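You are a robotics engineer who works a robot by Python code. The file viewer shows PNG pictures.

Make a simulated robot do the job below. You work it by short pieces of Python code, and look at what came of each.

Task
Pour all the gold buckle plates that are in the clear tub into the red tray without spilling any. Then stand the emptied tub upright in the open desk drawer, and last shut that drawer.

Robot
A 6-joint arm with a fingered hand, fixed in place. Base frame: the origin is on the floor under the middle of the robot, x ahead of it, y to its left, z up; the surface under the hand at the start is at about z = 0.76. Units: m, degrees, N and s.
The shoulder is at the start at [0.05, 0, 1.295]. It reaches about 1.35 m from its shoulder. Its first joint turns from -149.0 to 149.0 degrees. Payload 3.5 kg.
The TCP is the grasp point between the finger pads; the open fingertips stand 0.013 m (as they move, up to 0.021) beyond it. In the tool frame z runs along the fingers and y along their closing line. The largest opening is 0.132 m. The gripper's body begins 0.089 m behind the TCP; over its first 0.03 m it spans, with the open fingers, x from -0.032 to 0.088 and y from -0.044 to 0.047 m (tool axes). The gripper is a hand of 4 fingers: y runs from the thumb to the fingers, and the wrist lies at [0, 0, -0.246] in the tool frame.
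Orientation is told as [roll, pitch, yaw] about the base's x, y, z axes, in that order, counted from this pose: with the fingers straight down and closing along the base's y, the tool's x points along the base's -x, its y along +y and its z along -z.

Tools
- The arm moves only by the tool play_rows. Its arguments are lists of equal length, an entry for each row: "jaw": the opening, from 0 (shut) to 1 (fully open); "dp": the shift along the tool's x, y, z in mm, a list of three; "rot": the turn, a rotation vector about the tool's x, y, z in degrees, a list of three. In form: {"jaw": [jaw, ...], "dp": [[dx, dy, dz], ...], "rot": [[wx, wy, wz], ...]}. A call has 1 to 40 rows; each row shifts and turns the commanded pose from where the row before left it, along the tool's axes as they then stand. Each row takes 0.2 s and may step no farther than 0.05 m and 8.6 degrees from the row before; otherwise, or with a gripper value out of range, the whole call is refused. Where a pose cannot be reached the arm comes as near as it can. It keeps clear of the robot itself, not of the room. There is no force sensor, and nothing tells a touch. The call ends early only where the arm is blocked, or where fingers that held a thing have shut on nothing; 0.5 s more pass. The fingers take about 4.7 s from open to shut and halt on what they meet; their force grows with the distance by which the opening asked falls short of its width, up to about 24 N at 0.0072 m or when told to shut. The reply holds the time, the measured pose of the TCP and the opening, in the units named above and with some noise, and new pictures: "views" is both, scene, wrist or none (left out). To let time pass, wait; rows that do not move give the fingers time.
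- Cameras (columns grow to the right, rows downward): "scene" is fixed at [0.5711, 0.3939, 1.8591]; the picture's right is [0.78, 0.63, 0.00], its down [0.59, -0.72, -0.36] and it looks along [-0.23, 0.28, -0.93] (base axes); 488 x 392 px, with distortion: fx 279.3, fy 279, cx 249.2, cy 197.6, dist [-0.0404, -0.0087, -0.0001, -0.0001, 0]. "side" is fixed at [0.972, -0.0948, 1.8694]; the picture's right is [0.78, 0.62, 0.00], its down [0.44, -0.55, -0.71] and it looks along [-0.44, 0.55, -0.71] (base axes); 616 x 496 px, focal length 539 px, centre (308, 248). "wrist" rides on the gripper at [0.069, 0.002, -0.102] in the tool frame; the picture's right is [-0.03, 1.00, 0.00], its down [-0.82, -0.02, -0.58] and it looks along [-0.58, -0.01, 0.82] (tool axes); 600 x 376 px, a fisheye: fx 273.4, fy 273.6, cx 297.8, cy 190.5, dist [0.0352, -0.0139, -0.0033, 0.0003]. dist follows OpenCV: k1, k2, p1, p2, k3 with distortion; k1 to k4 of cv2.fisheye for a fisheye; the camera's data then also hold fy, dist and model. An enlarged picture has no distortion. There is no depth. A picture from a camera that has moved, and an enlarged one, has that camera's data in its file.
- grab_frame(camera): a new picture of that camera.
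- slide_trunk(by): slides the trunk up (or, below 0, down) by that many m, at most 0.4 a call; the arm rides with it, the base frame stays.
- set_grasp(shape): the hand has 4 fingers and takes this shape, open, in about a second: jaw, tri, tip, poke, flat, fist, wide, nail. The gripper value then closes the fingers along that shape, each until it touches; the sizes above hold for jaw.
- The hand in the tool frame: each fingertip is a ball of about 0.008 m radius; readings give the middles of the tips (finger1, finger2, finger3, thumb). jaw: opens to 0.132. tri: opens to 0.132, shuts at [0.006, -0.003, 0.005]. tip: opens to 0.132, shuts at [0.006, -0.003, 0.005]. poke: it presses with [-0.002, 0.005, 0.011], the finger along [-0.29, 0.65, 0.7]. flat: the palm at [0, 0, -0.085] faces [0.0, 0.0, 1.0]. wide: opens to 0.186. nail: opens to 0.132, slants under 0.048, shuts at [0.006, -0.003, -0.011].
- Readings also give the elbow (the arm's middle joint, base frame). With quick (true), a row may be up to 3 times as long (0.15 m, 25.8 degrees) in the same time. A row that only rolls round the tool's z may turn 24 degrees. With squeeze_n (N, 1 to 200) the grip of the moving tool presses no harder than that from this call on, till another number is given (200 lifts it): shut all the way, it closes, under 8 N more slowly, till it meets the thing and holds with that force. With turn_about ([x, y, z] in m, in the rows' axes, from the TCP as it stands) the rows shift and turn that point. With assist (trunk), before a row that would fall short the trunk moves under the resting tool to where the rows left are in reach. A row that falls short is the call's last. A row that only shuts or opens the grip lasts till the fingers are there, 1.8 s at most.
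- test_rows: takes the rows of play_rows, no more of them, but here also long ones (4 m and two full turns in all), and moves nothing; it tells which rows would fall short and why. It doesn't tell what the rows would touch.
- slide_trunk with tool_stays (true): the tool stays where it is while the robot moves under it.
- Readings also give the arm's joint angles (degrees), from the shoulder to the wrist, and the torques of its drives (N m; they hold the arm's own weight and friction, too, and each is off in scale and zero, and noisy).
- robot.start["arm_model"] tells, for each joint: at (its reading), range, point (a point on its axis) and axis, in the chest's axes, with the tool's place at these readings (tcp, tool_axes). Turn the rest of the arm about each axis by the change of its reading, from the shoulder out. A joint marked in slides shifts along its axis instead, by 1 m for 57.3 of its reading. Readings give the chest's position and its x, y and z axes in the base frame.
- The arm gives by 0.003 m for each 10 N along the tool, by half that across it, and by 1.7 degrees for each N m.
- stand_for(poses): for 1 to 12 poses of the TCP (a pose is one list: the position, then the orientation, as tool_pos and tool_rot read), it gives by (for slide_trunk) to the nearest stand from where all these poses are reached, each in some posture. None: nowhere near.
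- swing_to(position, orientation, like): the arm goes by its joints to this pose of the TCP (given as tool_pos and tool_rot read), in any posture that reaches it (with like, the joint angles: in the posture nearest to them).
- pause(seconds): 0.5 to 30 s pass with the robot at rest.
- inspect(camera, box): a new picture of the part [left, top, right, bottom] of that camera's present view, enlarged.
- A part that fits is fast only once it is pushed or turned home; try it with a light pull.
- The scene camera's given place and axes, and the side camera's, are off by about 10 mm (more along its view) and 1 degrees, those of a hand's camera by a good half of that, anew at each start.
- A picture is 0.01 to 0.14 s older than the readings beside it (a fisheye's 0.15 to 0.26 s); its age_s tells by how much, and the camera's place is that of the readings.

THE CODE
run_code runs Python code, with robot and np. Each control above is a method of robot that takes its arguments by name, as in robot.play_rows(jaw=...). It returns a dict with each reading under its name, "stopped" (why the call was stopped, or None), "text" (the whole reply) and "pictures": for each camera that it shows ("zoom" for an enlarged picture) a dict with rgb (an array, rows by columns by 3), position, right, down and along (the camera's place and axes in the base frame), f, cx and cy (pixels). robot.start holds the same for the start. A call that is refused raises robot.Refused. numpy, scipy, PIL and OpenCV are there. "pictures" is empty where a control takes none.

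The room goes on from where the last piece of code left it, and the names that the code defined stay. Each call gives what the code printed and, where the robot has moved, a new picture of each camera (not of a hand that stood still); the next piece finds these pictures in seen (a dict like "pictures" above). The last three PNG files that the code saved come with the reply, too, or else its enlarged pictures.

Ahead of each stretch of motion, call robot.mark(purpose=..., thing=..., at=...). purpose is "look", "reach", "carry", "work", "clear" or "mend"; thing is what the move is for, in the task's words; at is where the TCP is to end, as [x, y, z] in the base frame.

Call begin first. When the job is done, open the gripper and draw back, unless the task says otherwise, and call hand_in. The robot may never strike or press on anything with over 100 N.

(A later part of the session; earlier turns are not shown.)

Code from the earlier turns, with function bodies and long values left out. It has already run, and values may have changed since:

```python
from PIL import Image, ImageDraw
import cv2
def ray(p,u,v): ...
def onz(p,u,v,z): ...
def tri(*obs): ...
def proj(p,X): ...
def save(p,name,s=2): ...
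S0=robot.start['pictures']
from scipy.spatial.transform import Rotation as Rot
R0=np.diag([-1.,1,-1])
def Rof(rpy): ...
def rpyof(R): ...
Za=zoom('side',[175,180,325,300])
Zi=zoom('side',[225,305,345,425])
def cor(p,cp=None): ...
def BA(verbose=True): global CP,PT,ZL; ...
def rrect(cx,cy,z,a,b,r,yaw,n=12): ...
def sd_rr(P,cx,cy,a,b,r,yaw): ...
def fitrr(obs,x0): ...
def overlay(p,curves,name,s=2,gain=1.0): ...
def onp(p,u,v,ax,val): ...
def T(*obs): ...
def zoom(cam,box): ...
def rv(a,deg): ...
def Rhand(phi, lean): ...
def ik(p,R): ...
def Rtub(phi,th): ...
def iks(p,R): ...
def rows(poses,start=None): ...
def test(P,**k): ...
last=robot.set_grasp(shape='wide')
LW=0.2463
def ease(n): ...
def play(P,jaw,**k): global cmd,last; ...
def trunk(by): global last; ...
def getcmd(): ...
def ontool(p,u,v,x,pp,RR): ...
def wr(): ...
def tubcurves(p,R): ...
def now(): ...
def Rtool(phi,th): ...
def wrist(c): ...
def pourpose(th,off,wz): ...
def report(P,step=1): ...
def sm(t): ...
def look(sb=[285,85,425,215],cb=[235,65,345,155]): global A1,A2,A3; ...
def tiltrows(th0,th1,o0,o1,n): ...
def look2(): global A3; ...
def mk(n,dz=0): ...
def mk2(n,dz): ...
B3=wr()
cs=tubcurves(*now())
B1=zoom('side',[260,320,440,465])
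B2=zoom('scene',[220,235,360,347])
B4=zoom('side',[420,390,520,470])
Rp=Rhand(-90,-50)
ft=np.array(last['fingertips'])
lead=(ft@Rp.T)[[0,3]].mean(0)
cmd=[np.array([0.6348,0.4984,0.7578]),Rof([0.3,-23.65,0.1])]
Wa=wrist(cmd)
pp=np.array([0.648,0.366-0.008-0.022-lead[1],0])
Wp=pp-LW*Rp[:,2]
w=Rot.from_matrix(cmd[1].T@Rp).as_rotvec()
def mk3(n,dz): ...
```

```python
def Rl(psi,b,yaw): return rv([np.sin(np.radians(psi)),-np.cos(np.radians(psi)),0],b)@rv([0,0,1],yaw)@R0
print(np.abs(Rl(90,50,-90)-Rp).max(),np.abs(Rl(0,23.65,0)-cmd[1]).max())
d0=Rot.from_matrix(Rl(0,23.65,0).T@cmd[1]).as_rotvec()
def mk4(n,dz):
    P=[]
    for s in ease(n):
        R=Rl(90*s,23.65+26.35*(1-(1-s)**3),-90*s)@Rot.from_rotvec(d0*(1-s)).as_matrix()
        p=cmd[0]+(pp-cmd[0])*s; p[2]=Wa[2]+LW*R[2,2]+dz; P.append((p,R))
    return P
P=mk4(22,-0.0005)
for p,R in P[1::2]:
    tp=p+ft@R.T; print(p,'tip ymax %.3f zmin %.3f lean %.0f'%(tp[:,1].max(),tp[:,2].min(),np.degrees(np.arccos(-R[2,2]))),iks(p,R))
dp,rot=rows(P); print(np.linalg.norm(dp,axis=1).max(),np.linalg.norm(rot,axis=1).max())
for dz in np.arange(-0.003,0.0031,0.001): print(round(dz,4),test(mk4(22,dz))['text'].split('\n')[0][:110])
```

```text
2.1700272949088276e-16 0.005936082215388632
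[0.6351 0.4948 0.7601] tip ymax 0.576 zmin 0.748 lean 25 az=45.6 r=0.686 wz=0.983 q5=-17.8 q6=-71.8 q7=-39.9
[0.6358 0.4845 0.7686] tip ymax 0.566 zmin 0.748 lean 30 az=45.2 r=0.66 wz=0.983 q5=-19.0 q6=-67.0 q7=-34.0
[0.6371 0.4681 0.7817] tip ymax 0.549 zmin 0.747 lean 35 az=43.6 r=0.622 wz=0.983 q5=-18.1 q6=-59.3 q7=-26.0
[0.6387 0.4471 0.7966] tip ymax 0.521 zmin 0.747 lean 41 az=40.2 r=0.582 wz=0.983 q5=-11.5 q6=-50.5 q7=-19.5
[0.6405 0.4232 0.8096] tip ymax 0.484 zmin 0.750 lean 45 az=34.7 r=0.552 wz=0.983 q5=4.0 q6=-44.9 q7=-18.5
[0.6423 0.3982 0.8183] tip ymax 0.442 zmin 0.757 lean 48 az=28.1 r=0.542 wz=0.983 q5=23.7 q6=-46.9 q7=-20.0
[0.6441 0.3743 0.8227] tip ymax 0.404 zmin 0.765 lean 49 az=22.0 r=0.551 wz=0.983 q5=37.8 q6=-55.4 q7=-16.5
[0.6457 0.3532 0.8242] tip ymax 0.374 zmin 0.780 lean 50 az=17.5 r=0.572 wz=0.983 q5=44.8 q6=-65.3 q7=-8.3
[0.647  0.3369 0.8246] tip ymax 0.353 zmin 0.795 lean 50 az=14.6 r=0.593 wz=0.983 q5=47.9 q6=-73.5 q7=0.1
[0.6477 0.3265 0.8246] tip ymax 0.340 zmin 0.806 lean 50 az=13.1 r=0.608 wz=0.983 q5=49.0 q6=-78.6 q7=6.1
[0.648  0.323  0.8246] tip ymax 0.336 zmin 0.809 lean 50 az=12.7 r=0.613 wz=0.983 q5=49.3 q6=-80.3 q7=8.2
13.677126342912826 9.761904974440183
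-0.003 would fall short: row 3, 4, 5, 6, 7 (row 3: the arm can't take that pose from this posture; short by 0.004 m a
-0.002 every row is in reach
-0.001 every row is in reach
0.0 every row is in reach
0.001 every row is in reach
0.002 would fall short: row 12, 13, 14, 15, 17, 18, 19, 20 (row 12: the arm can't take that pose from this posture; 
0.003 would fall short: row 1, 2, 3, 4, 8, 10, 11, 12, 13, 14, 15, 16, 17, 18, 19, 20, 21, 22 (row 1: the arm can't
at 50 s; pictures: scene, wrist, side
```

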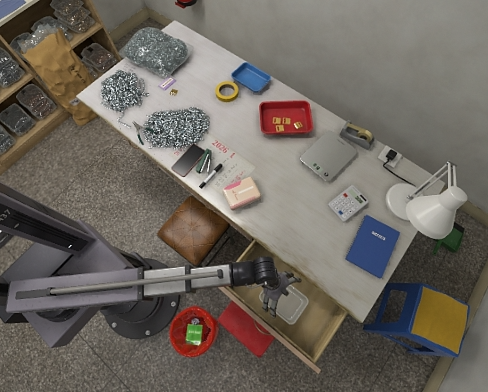

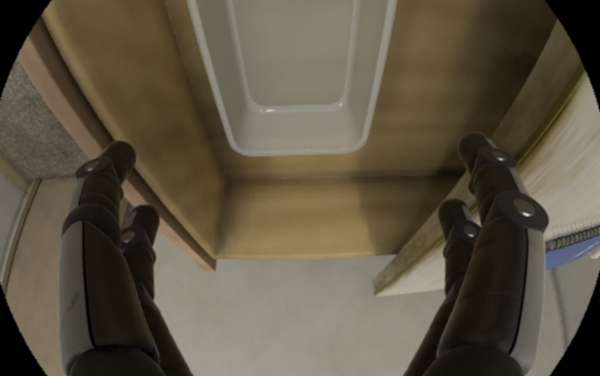

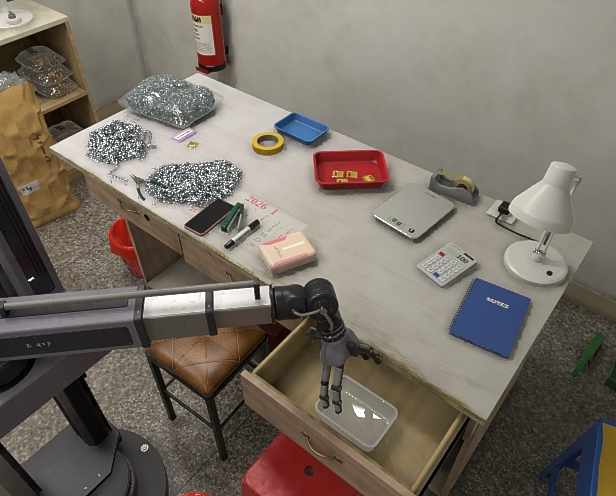

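```python
P=mk4(26,-0.0005)
robot.mark(purpose='reach',thing='desk drawer',at=[0.648,0.323,0.668])
t=test(P)['text']; print(t)
if t.startswith('every'):
    play(P,0.775)
    if np.linalg.norm(np.array(last['tool_pos'])-cmd[0])<0.005:
        trunk(-0.157)
B1=zoom('side',[240,360,409,496]); overlay(B1,[],'a.png',s=1,gain=1.5)
B3=wr(); overlay(B3,[np.array([[.598,.366,.661]]),np.array([[.6955,.366,.661]])]+[np.array([[x,.366,.7195]]) for x in (.55,.65,.75)]+[np.array([[x,.366,.5824]]) for x in (.55,.65,.75)],'c.png',gain=1.3)
```

```text
every row is in reach
fingertips at the last pose, as now bent (base frame): [[0.728, 0.336, 0.838], [0.728, 0.313, 0.81], [0.568, 0.313, 0.81], [0.568, 0.336, 0.838]]
rows 26 max step 11.6 8.3
clock: 55.5
tool_pos: [0.648, 0.3231, 0.8258]
tool_rot: [-0.1, 50.1, -90.0]
width: 0.1453
shape: wide
fingertips: [[0.0172, 0.0801, 0.0023], [-0.017, 0.0791, 0.0018], [-0.0185, -0.0795, 0.0016], [0.0182, -0.0795, 0.002]]
joint angles: [-12.6, 0.0, 4.2, 3.3, 49.3, -80.3, 8.3]
joint torques: [0.26, -0.02, -0.52, -0.04, 1.03, 0.04, -0.02]
elbow: [0.5506, 0.1107, 0.9823]
joints allow a turn about the tool's z of: [160.0, -180.0]
trunk travel left (down, up): [-0.649, 0.321]
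chest position: [-0.0004, 0.0004, 0.9833]
chest axes: [[1.0, 0.0, 0.0], [0.0, 1.0, 0.0], [0.0, 0.0, 1.0]]
cmd [0.648  0.323  0.8246] [  0.  50. -90.]
clock: 57.6
tool_pos: [0.6483, 0.3234, 0.6667]
tool_rot: [0.1, 50.1, -90.1]
width: 0.1453
shape: wide
fingertips: [[0.0172, 0.0801, 0.0023], [-0.017, 0.0791, 0.0018], [-0.0185, -0.0795, 0.0016], [0.0182, -0.0795, 0.002]]
joint angles: [-12.6, 0.0, 4.2, 3.3, 49.4, -80.2, 8.2]
joint torques: [-0.37, -0.02, -0.22, 0.23, 1.18, 0.07, -0.01]
elbow: [0.5515, 0.113, 0.8253]
trunk travel left (down, up): [-0.492, 0.478]
chest position: [-0.0001, 0.0005, 0.8258]
chest axes: [[1.0, 0.0, 0.0], [0.0, 1.0, 0.0], [0.0, 0.0, 1.0]]
cmd [0.648  0.323  0.6676] [  0.  50. -90.]
at 58 s; pictures: scene, wrist, side, a.png, c.png
```

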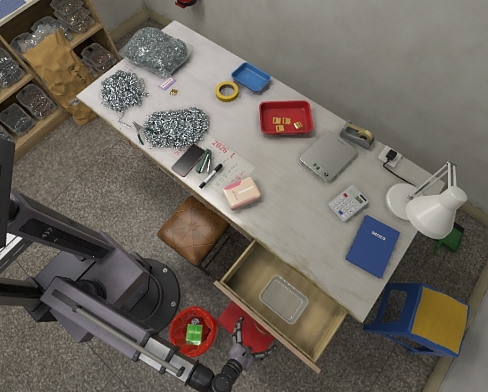

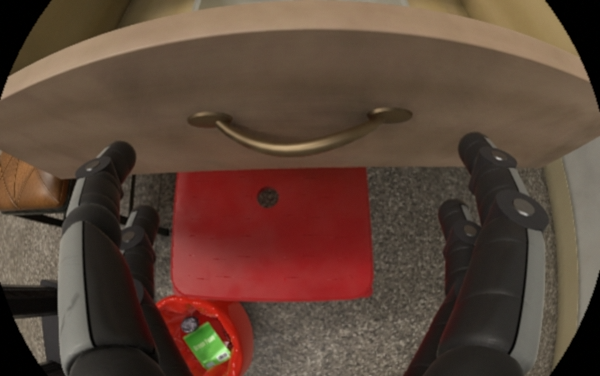

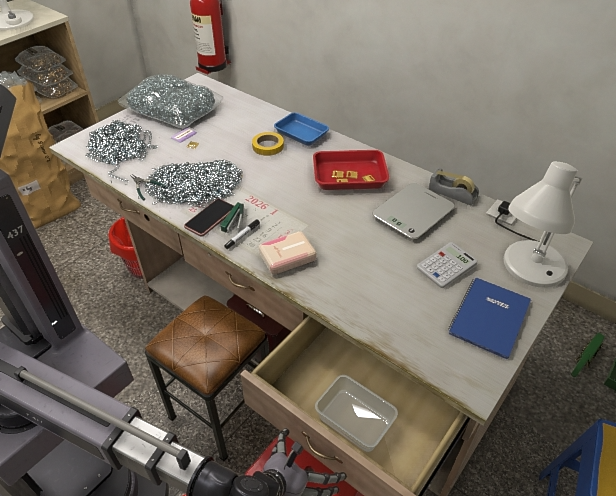

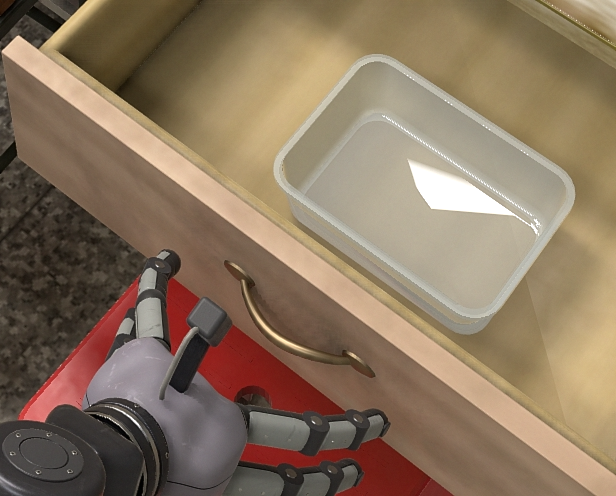

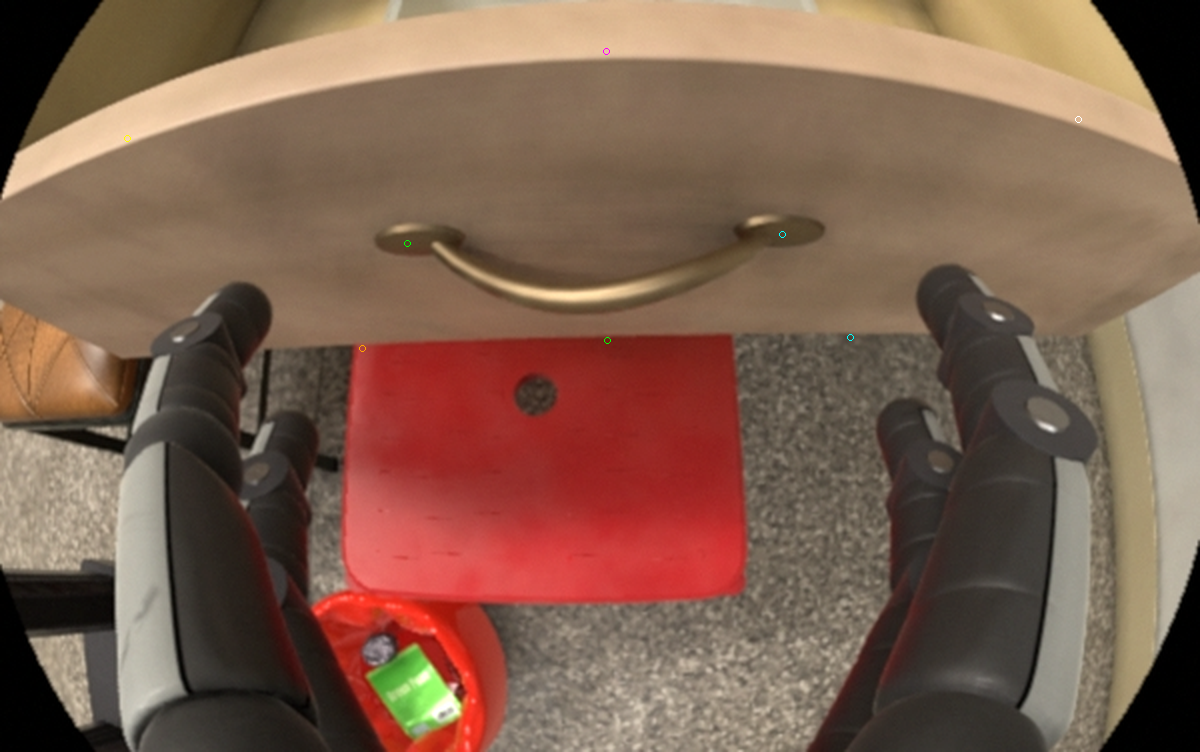

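```python
N1=zoom('side',[210,255,320,344]); overlay(N1,[],'a.png',s=2,gain=1.6)
print('nb handle',onz(cor(Za),218,385,.661),onz(cor(Za),316,447,.661))
print('nb bottom',onz(cor(Zi),338,110,.5824),onz(cor(Zi),172,0,.5824),onz(cor(Za),47,337,.5824))
print('own handle',onz(cor(B1),238,272,.661),onz(cor(B1),360,365,.661),'own bottom',onz(cor(B1),18,158,.5824))
```

```text
nb handle [0.0984 0.6197 0.661 ] [0.1954 0.6204 0.661 ]
nb bottom [0.3489 0.6179 0.5824] [0.1902 0.6182 0.5824] [-0.1018  0.6181  0.5824]
own handle [0.5995 0.3663 0.661 ] [0.6967 0.3661 0.661 ] own bottom [0.3986 0.3649 0.5824]
at 58 s; pictures: a.png
```

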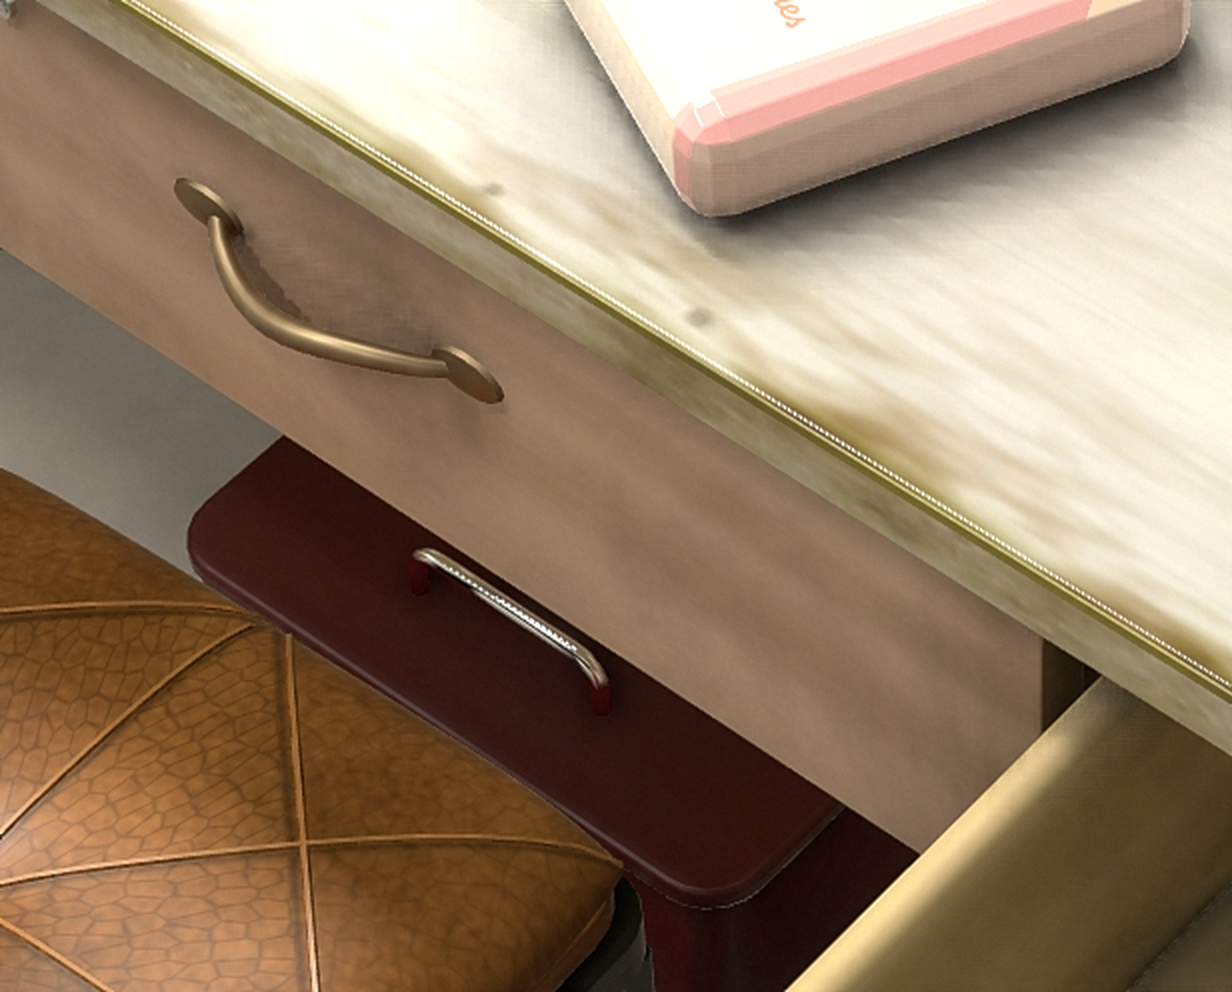

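```python
c0,Rc=cmd
P=[(c0+[0,0.2765*s,0],Rc) for s in ease(22)]
t=test(P)['text']; print(t)
robot.mark(purpose='work',thing='shut the desk drawer',at=P[-1][0].round(3).tolist())
if t.startswith('every'): play(P,0.775)
N2=zoom('side',[250,285,380,390]); overlay(N2,[np.array([[x,.618,.5824]]) for x in (.3,.35,.4,.45,.5,.55)],'a.png',s=2,gain=1.6)
N3=zoom('side',[420,390,520,470]);overlay(N3,[np.array([[x,.618,.5824]]) for x in (.8,.85,.8978)],'b.png',s=1,gain=1.7)
B3=wr(); overlay(B3,[np.array([[.598,.619,.661]]),np.array([[.6955,.619,.661]])]+[np.array([[x,.619,.5824]]) for x in (.55,.65,.75)],'c.png',gain=1.3)
```

```text
every row is in reach
fingertips at the last pose, as now bent (base frame): [[0.728, 0.612, 0.68], [0.728, 0.589, 0.652], [0.568, 0.589, 0.652], [0.568, 0.612, 0.68]]
rows 22 max step 19.7 0.0
clock: 62.1
tool_pos: [0.6475, 0.5942, 0.6685]
tool_rot: [0.0, 50.1, -90.0]
width: 0.1443
shape: wide
fingertips: [[0.0172, 0.0801, 0.0023], [-0.017, 0.0791, 0.0018], [-0.0185, -0.0795, 0.0016], [0.0182, -0.0795, 0.002]]
joint angles: [-34.1, 0.0, 7.4, 6.5, 44.7, -64.6, 23.5]
joint torques: [-9.85, -0.02, 13.77, 13.26, 3.21, 1.42, -0.02]
elbow: [0.5645, 0.3501, 0.8271]
joints allow a turn about the tool's z of: [140.0, -190.0]
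trunk travel left (down, up): [-0.492, 0.478]
chest position: [-0.0003, -0.0009, 0.8256]
chest axes: [[1.0, 0.0, 0.0], [0.0, 1.0, 0.0006], [0.0, -0.0006, 1.0]]
cmd [0.648  0.5995 0.6676] [  0.  50. -90.]
at 62 s; pictures: scene, wrist, side, a.png, b.png, c.png
```

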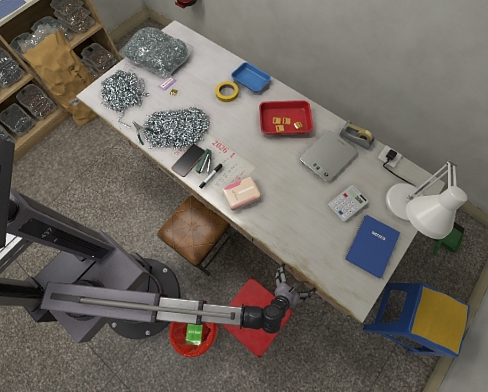

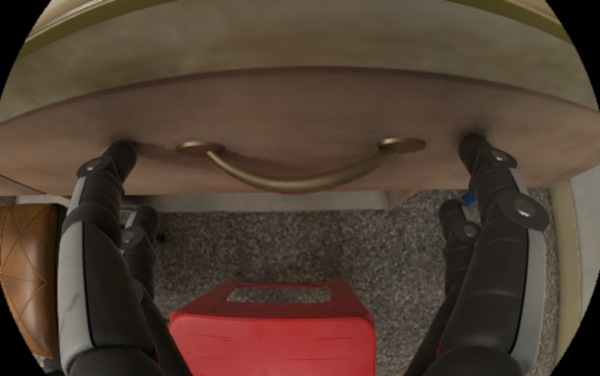

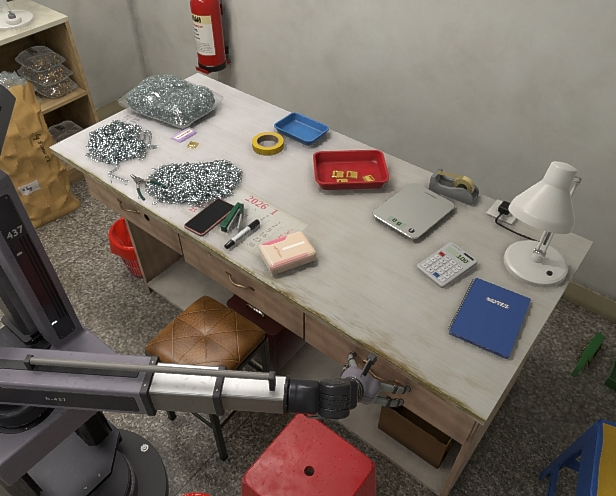

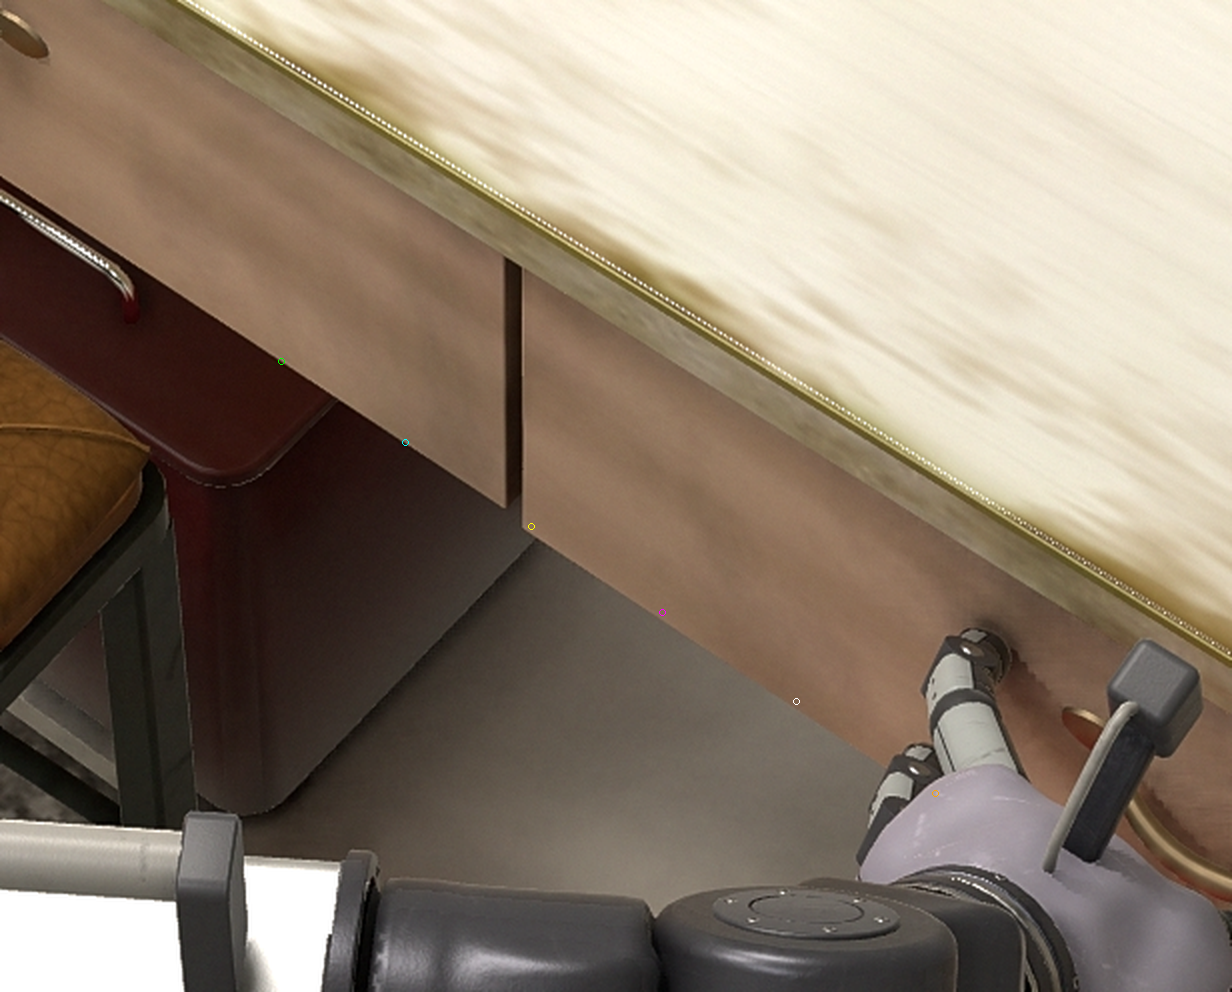

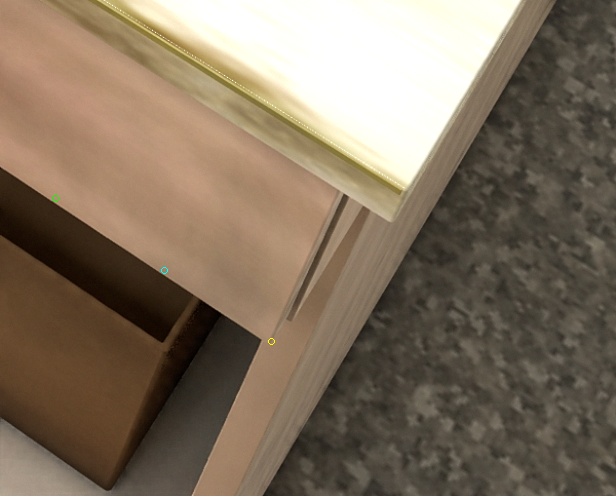

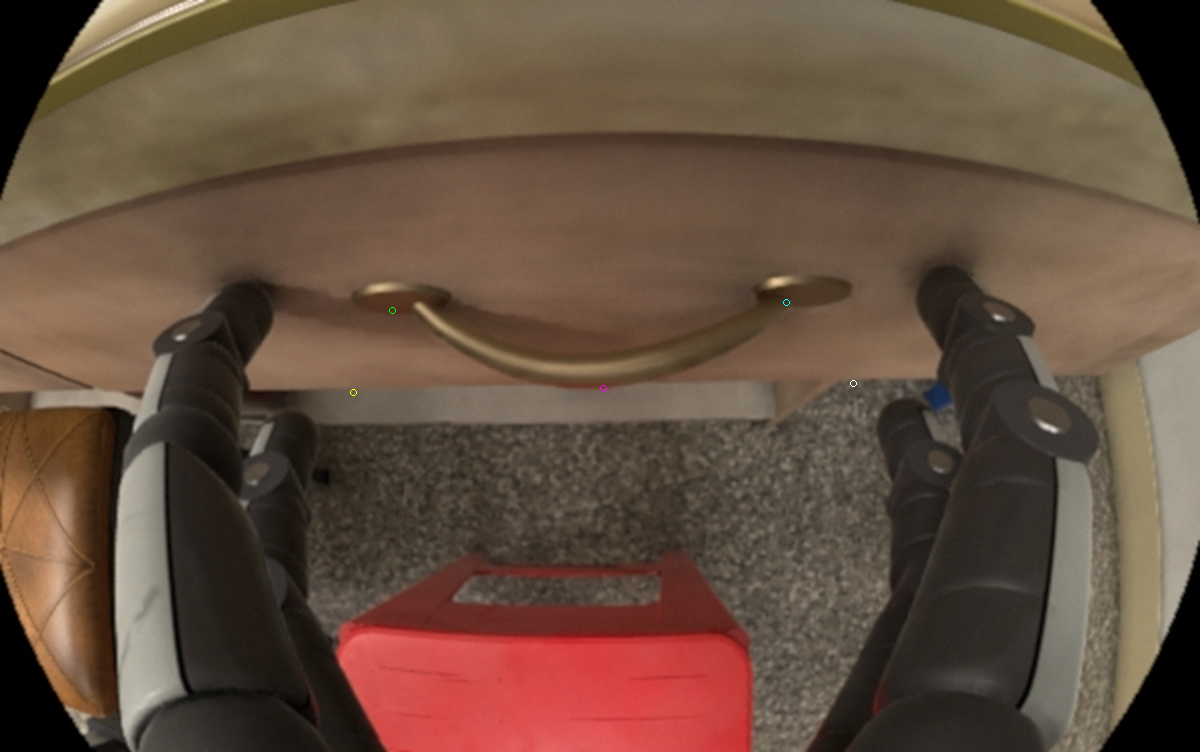

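```python
print('mount left ends',onz(cor(N2),1062/2,712/2,.661),onz(cor(N1),174/2,185/2,.661))
print('corners',onz(cor(N2),506/2,508/2,.5824),onz(cor(N2),523/2,527/2,.5824),onz(cor(N3),271,343,.5824))
N4=zoom('side',[445,405,495,450]);overlay(N4,[],'b.png',s=2,gain=1.7)
N5=zoom('wrist',[0,150,90,215]);overlay(N5,[],'c.png',s=1,gain=1.7)
```

```text
mount left ends [0.5885 0.6175 0.661 ] [0.0869 0.6197 0.661 ]
corners [0.39   0.6184 0.5824] [0.3984 0.6162 0.5824] [0.8982 0.6171 0.5824]
at 62 s; pictures: b.png, c.png
```

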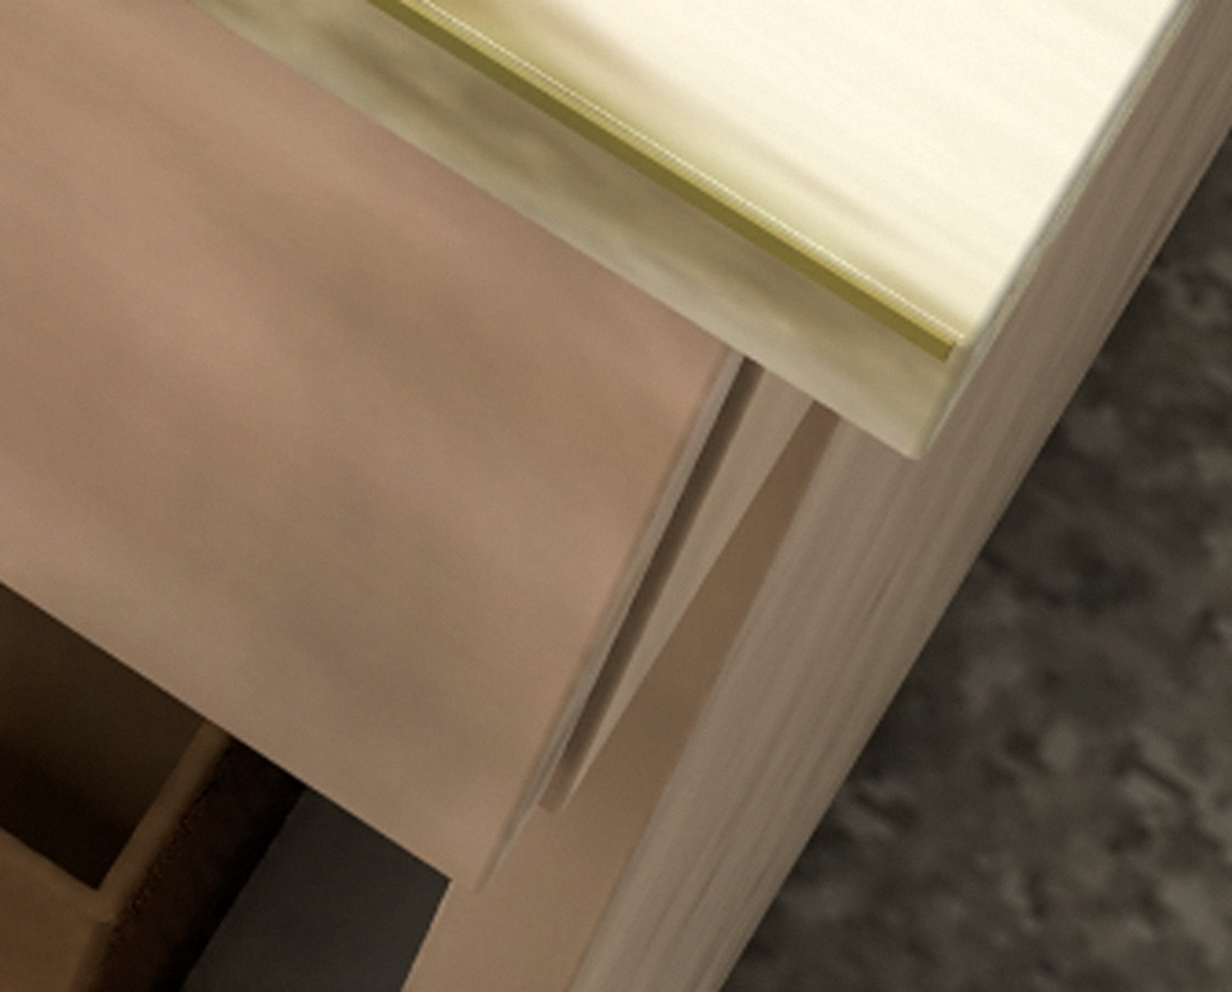

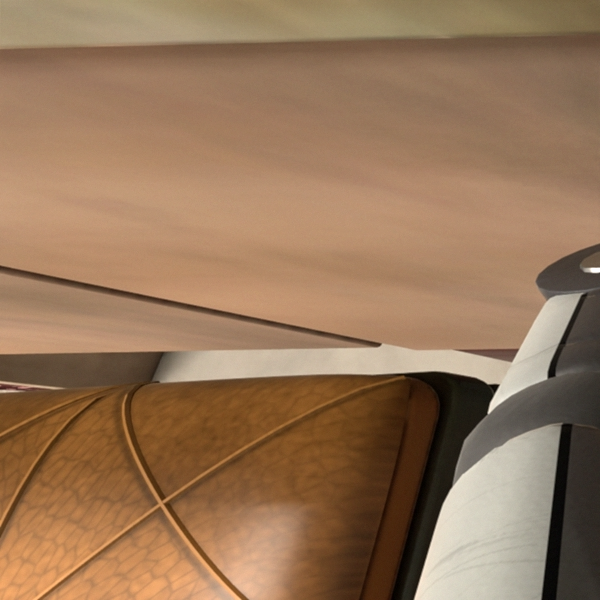

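```python
c0,Rc=cmd
robot.mark(purpose='work',thing='shut the desk drawer',at=(c0+[0,0.002,0]).round(3).tolist())
play([(c0+[0,0.002,0],Rc)],0.775)
N6=zoom('side',[250,285,380,390]); overlay(N6,[np.array([[x,.618,.5824]]) for x in (.3,.35,.4,.45,.5,.55)],'a.png',s=2,gain=1.6)
def edge(N):
    g=N['rgb'].astype(float).mean(2)[170:230,245:275].mean(0); return g.round(0)
print(edge(N2));print(edge(N6))
```

```text
rows 1 max step 2.0 0.0
clock: 62.7
tool_pos: [0.6476, 0.5945, 0.6687]
tool_rot: [-0.1, 50.1, -90.3]
width: 0.1448
shape: wide
fingertips: [[0.0172, 0.0801, 0.0023], [-0.017, 0.0791, 0.0018], [-0.0185, -0.0795, 0.0016], [0.0176, -0.0797, 0.0005]]
joint angles: [-34.2, 0.0, 7.3, 6.5, 44.6, -64.4, 23.8]
joint torques: [-13.22, -0.01, 16.73, 15.93, 3.98, 1.34, -0.05]
elbow: [0.5645, 0.3501, 0.8271]
joints allow a turn about the tool's z of: [140.0, -190.0]
trunk travel left (down, up): [-0.492, 0.478]
chest position: [-0.0003, -0.0011, 0.8256]
chest axes: [[1.0, 0.0, 0.0], [0.0, 1.0, 0.001], [0.0, -0.001, 1.0]]
cmd [0.648  0.6015 0.6676] [  0.  50. -90.]
[68. 68. 68. 68. 68. 70. 66. 47. 20. 16. 15. 14. 13. 12.  9. 13. 64. 71.
 68. 68. 68. 69. 69. 69. 69. 70. 70. 70. 70. 70.]
[67. 68. 68. 68. 69. 70. 66. 47. 20. 16. 15. 14. 14. 12.  9. 13. 64. 71.
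 68. 68. 68. 69. 69. 69. 69. 70. 70. 70. 70. 70.]
at 63 s; pictures: scene, wrist, side, a.png
```

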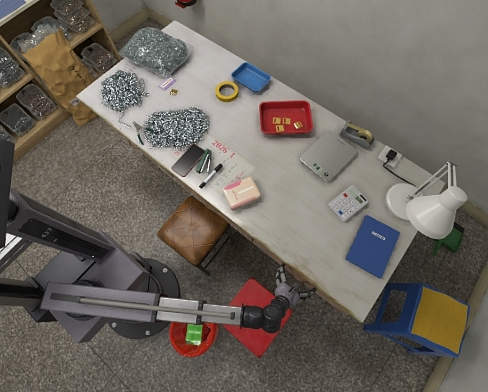

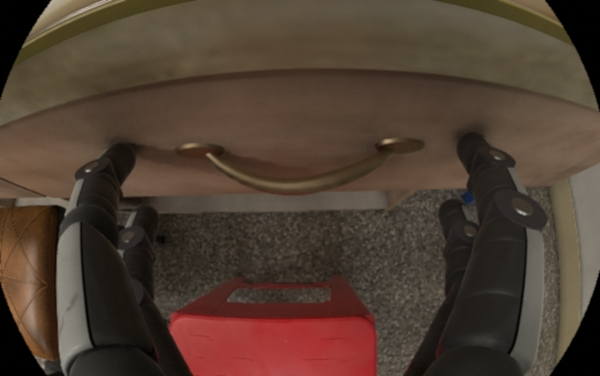

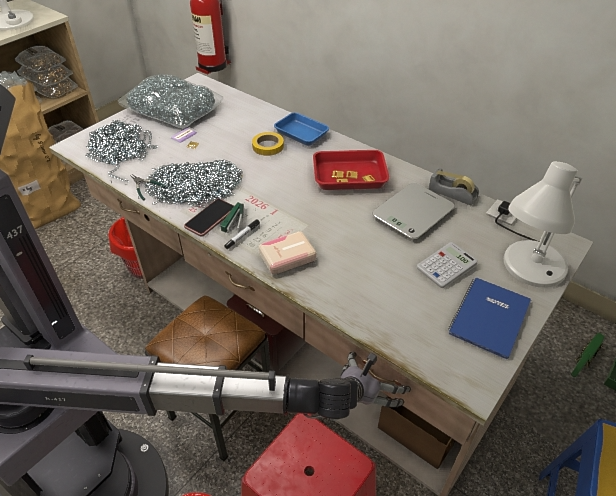

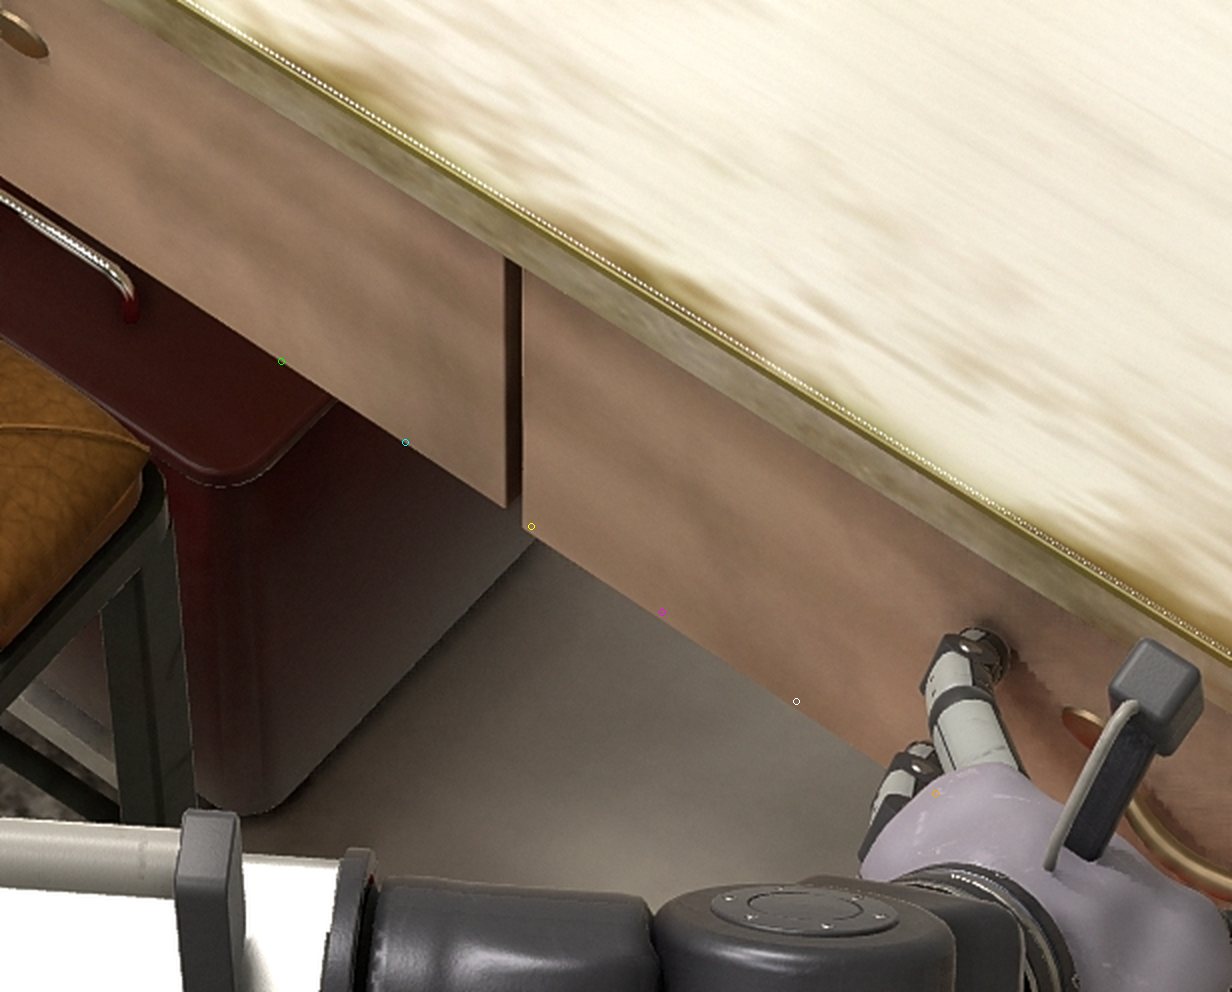

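```python
c0,Rc=cmd
P=[(c0-[0,0.15*s,0],Rc) for s in ease(9)]
robot.mark(purpose='clear',thing='desk drawer',at=P[-1][0].round(3).tolist())
play(P,[0.775,0.775,0.8,0.84,0.88,0.92,0.96,1,1])
N7=zoom('side',[250,285,380,390]); print(edge(N7))
E1=zoom('scene',[245,85,325,150]); save(E1,'a.png',1)
E2=robot.grab_frame(camera='side')['pictures']['side']
Image.fromarray(np.hstack([S0['side']['rgb'],E2['rgb']]).astype(np.uint8)).save('b.png')
d=np.abs(cv2.GaussianBlur(S0['side']['rgb'].astype(float),(3,3),0)-cv2.GaussianBlur(E2['rgb'].astype(float),(3,3),0))
Image.fromarray(np.clip(d*4,0,255).astype(np.uint8)).save('c.png')
```

```text
rows 9 max step 26.0 0.0
clock: 64.8
tool_pos: [0.6485, 0.4515, 0.6678]
tool_rot: [0.0, 50.2, -90.0]
width: 0.1859
shape: wide
fingertips: [[0.0176, 0.103, -0.0132], [-0.0169, 0.1021, -0.0134], [-0.0181, -0.1015, -0.0115], [0.0187, -0.1014, -0.0139]]
joint angles: [-23.6, 0.0, 5.3, 4.5, 47.6, -72.0, 15.7]
joint torques: [-0.7, -0.03, 0.48, 0.63, 1.02, 0.16, 0.01]
elbow: [0.5559, 0.2205, 0.8263]
joints allow a turn about the tool's z of: [150.0, -180.0]
trunk travel left (down, up): [-0.492, 0.478]
chest position: [-0.0003, -0.0004, 0.8256]
chest axes: [[1.0, 0.0, 0.0], [0.0, 1.0, 0.0001], [0.0, -0.0001, 1.0]]
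cmd [0.648  0.4515 0.6676] [  0.  50. -90.]
[69. 69. 69. 70. 70. 71. 67. 47. 20. 16. 15. 14. 13. 12.  9. 13. 64. 72.
 69. 69. 69. 70. 70. 70. 70. 70. 71. 71. 71. 71.]
at 65 s; pictures: scene, wrist, side, a.png, b.png, c.png
```

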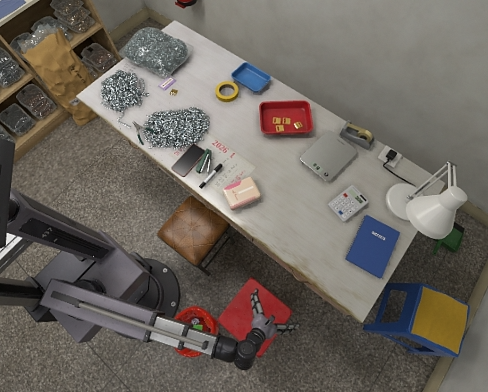

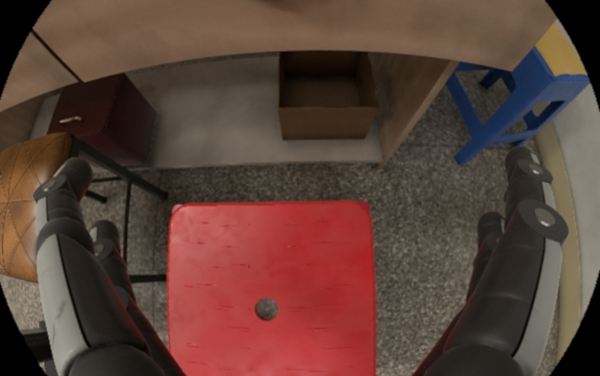

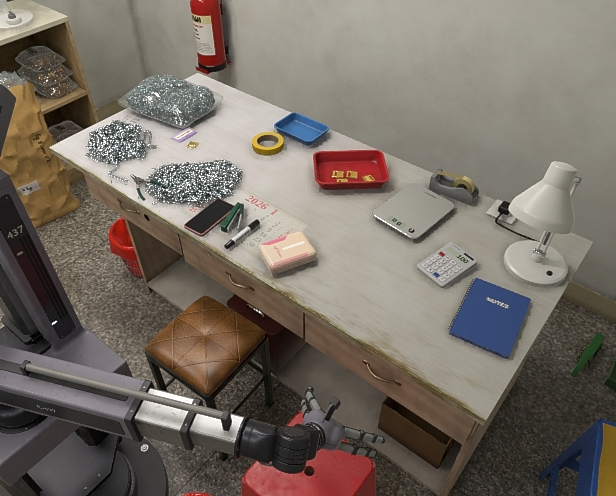

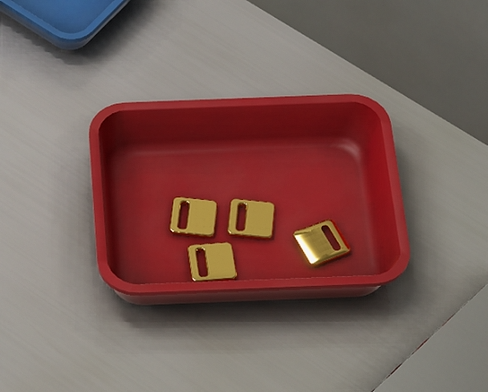

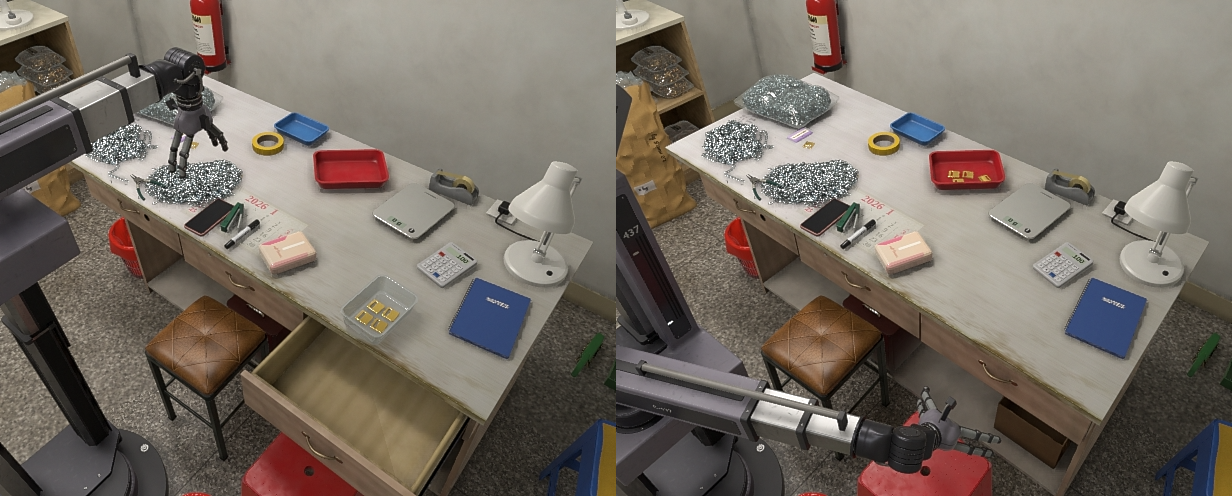

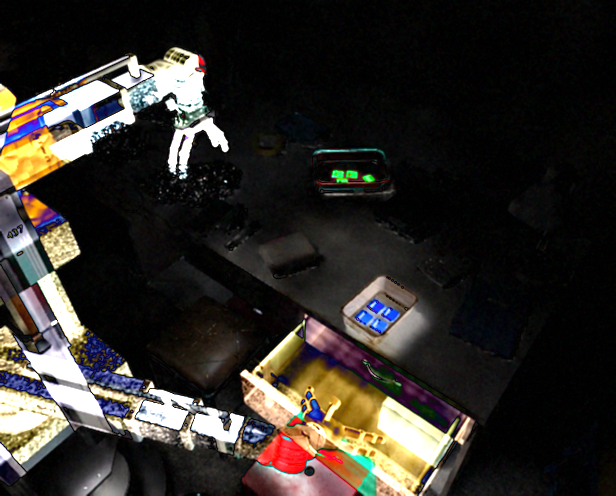

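Request:
hand_in()

```text
Handed in.
```

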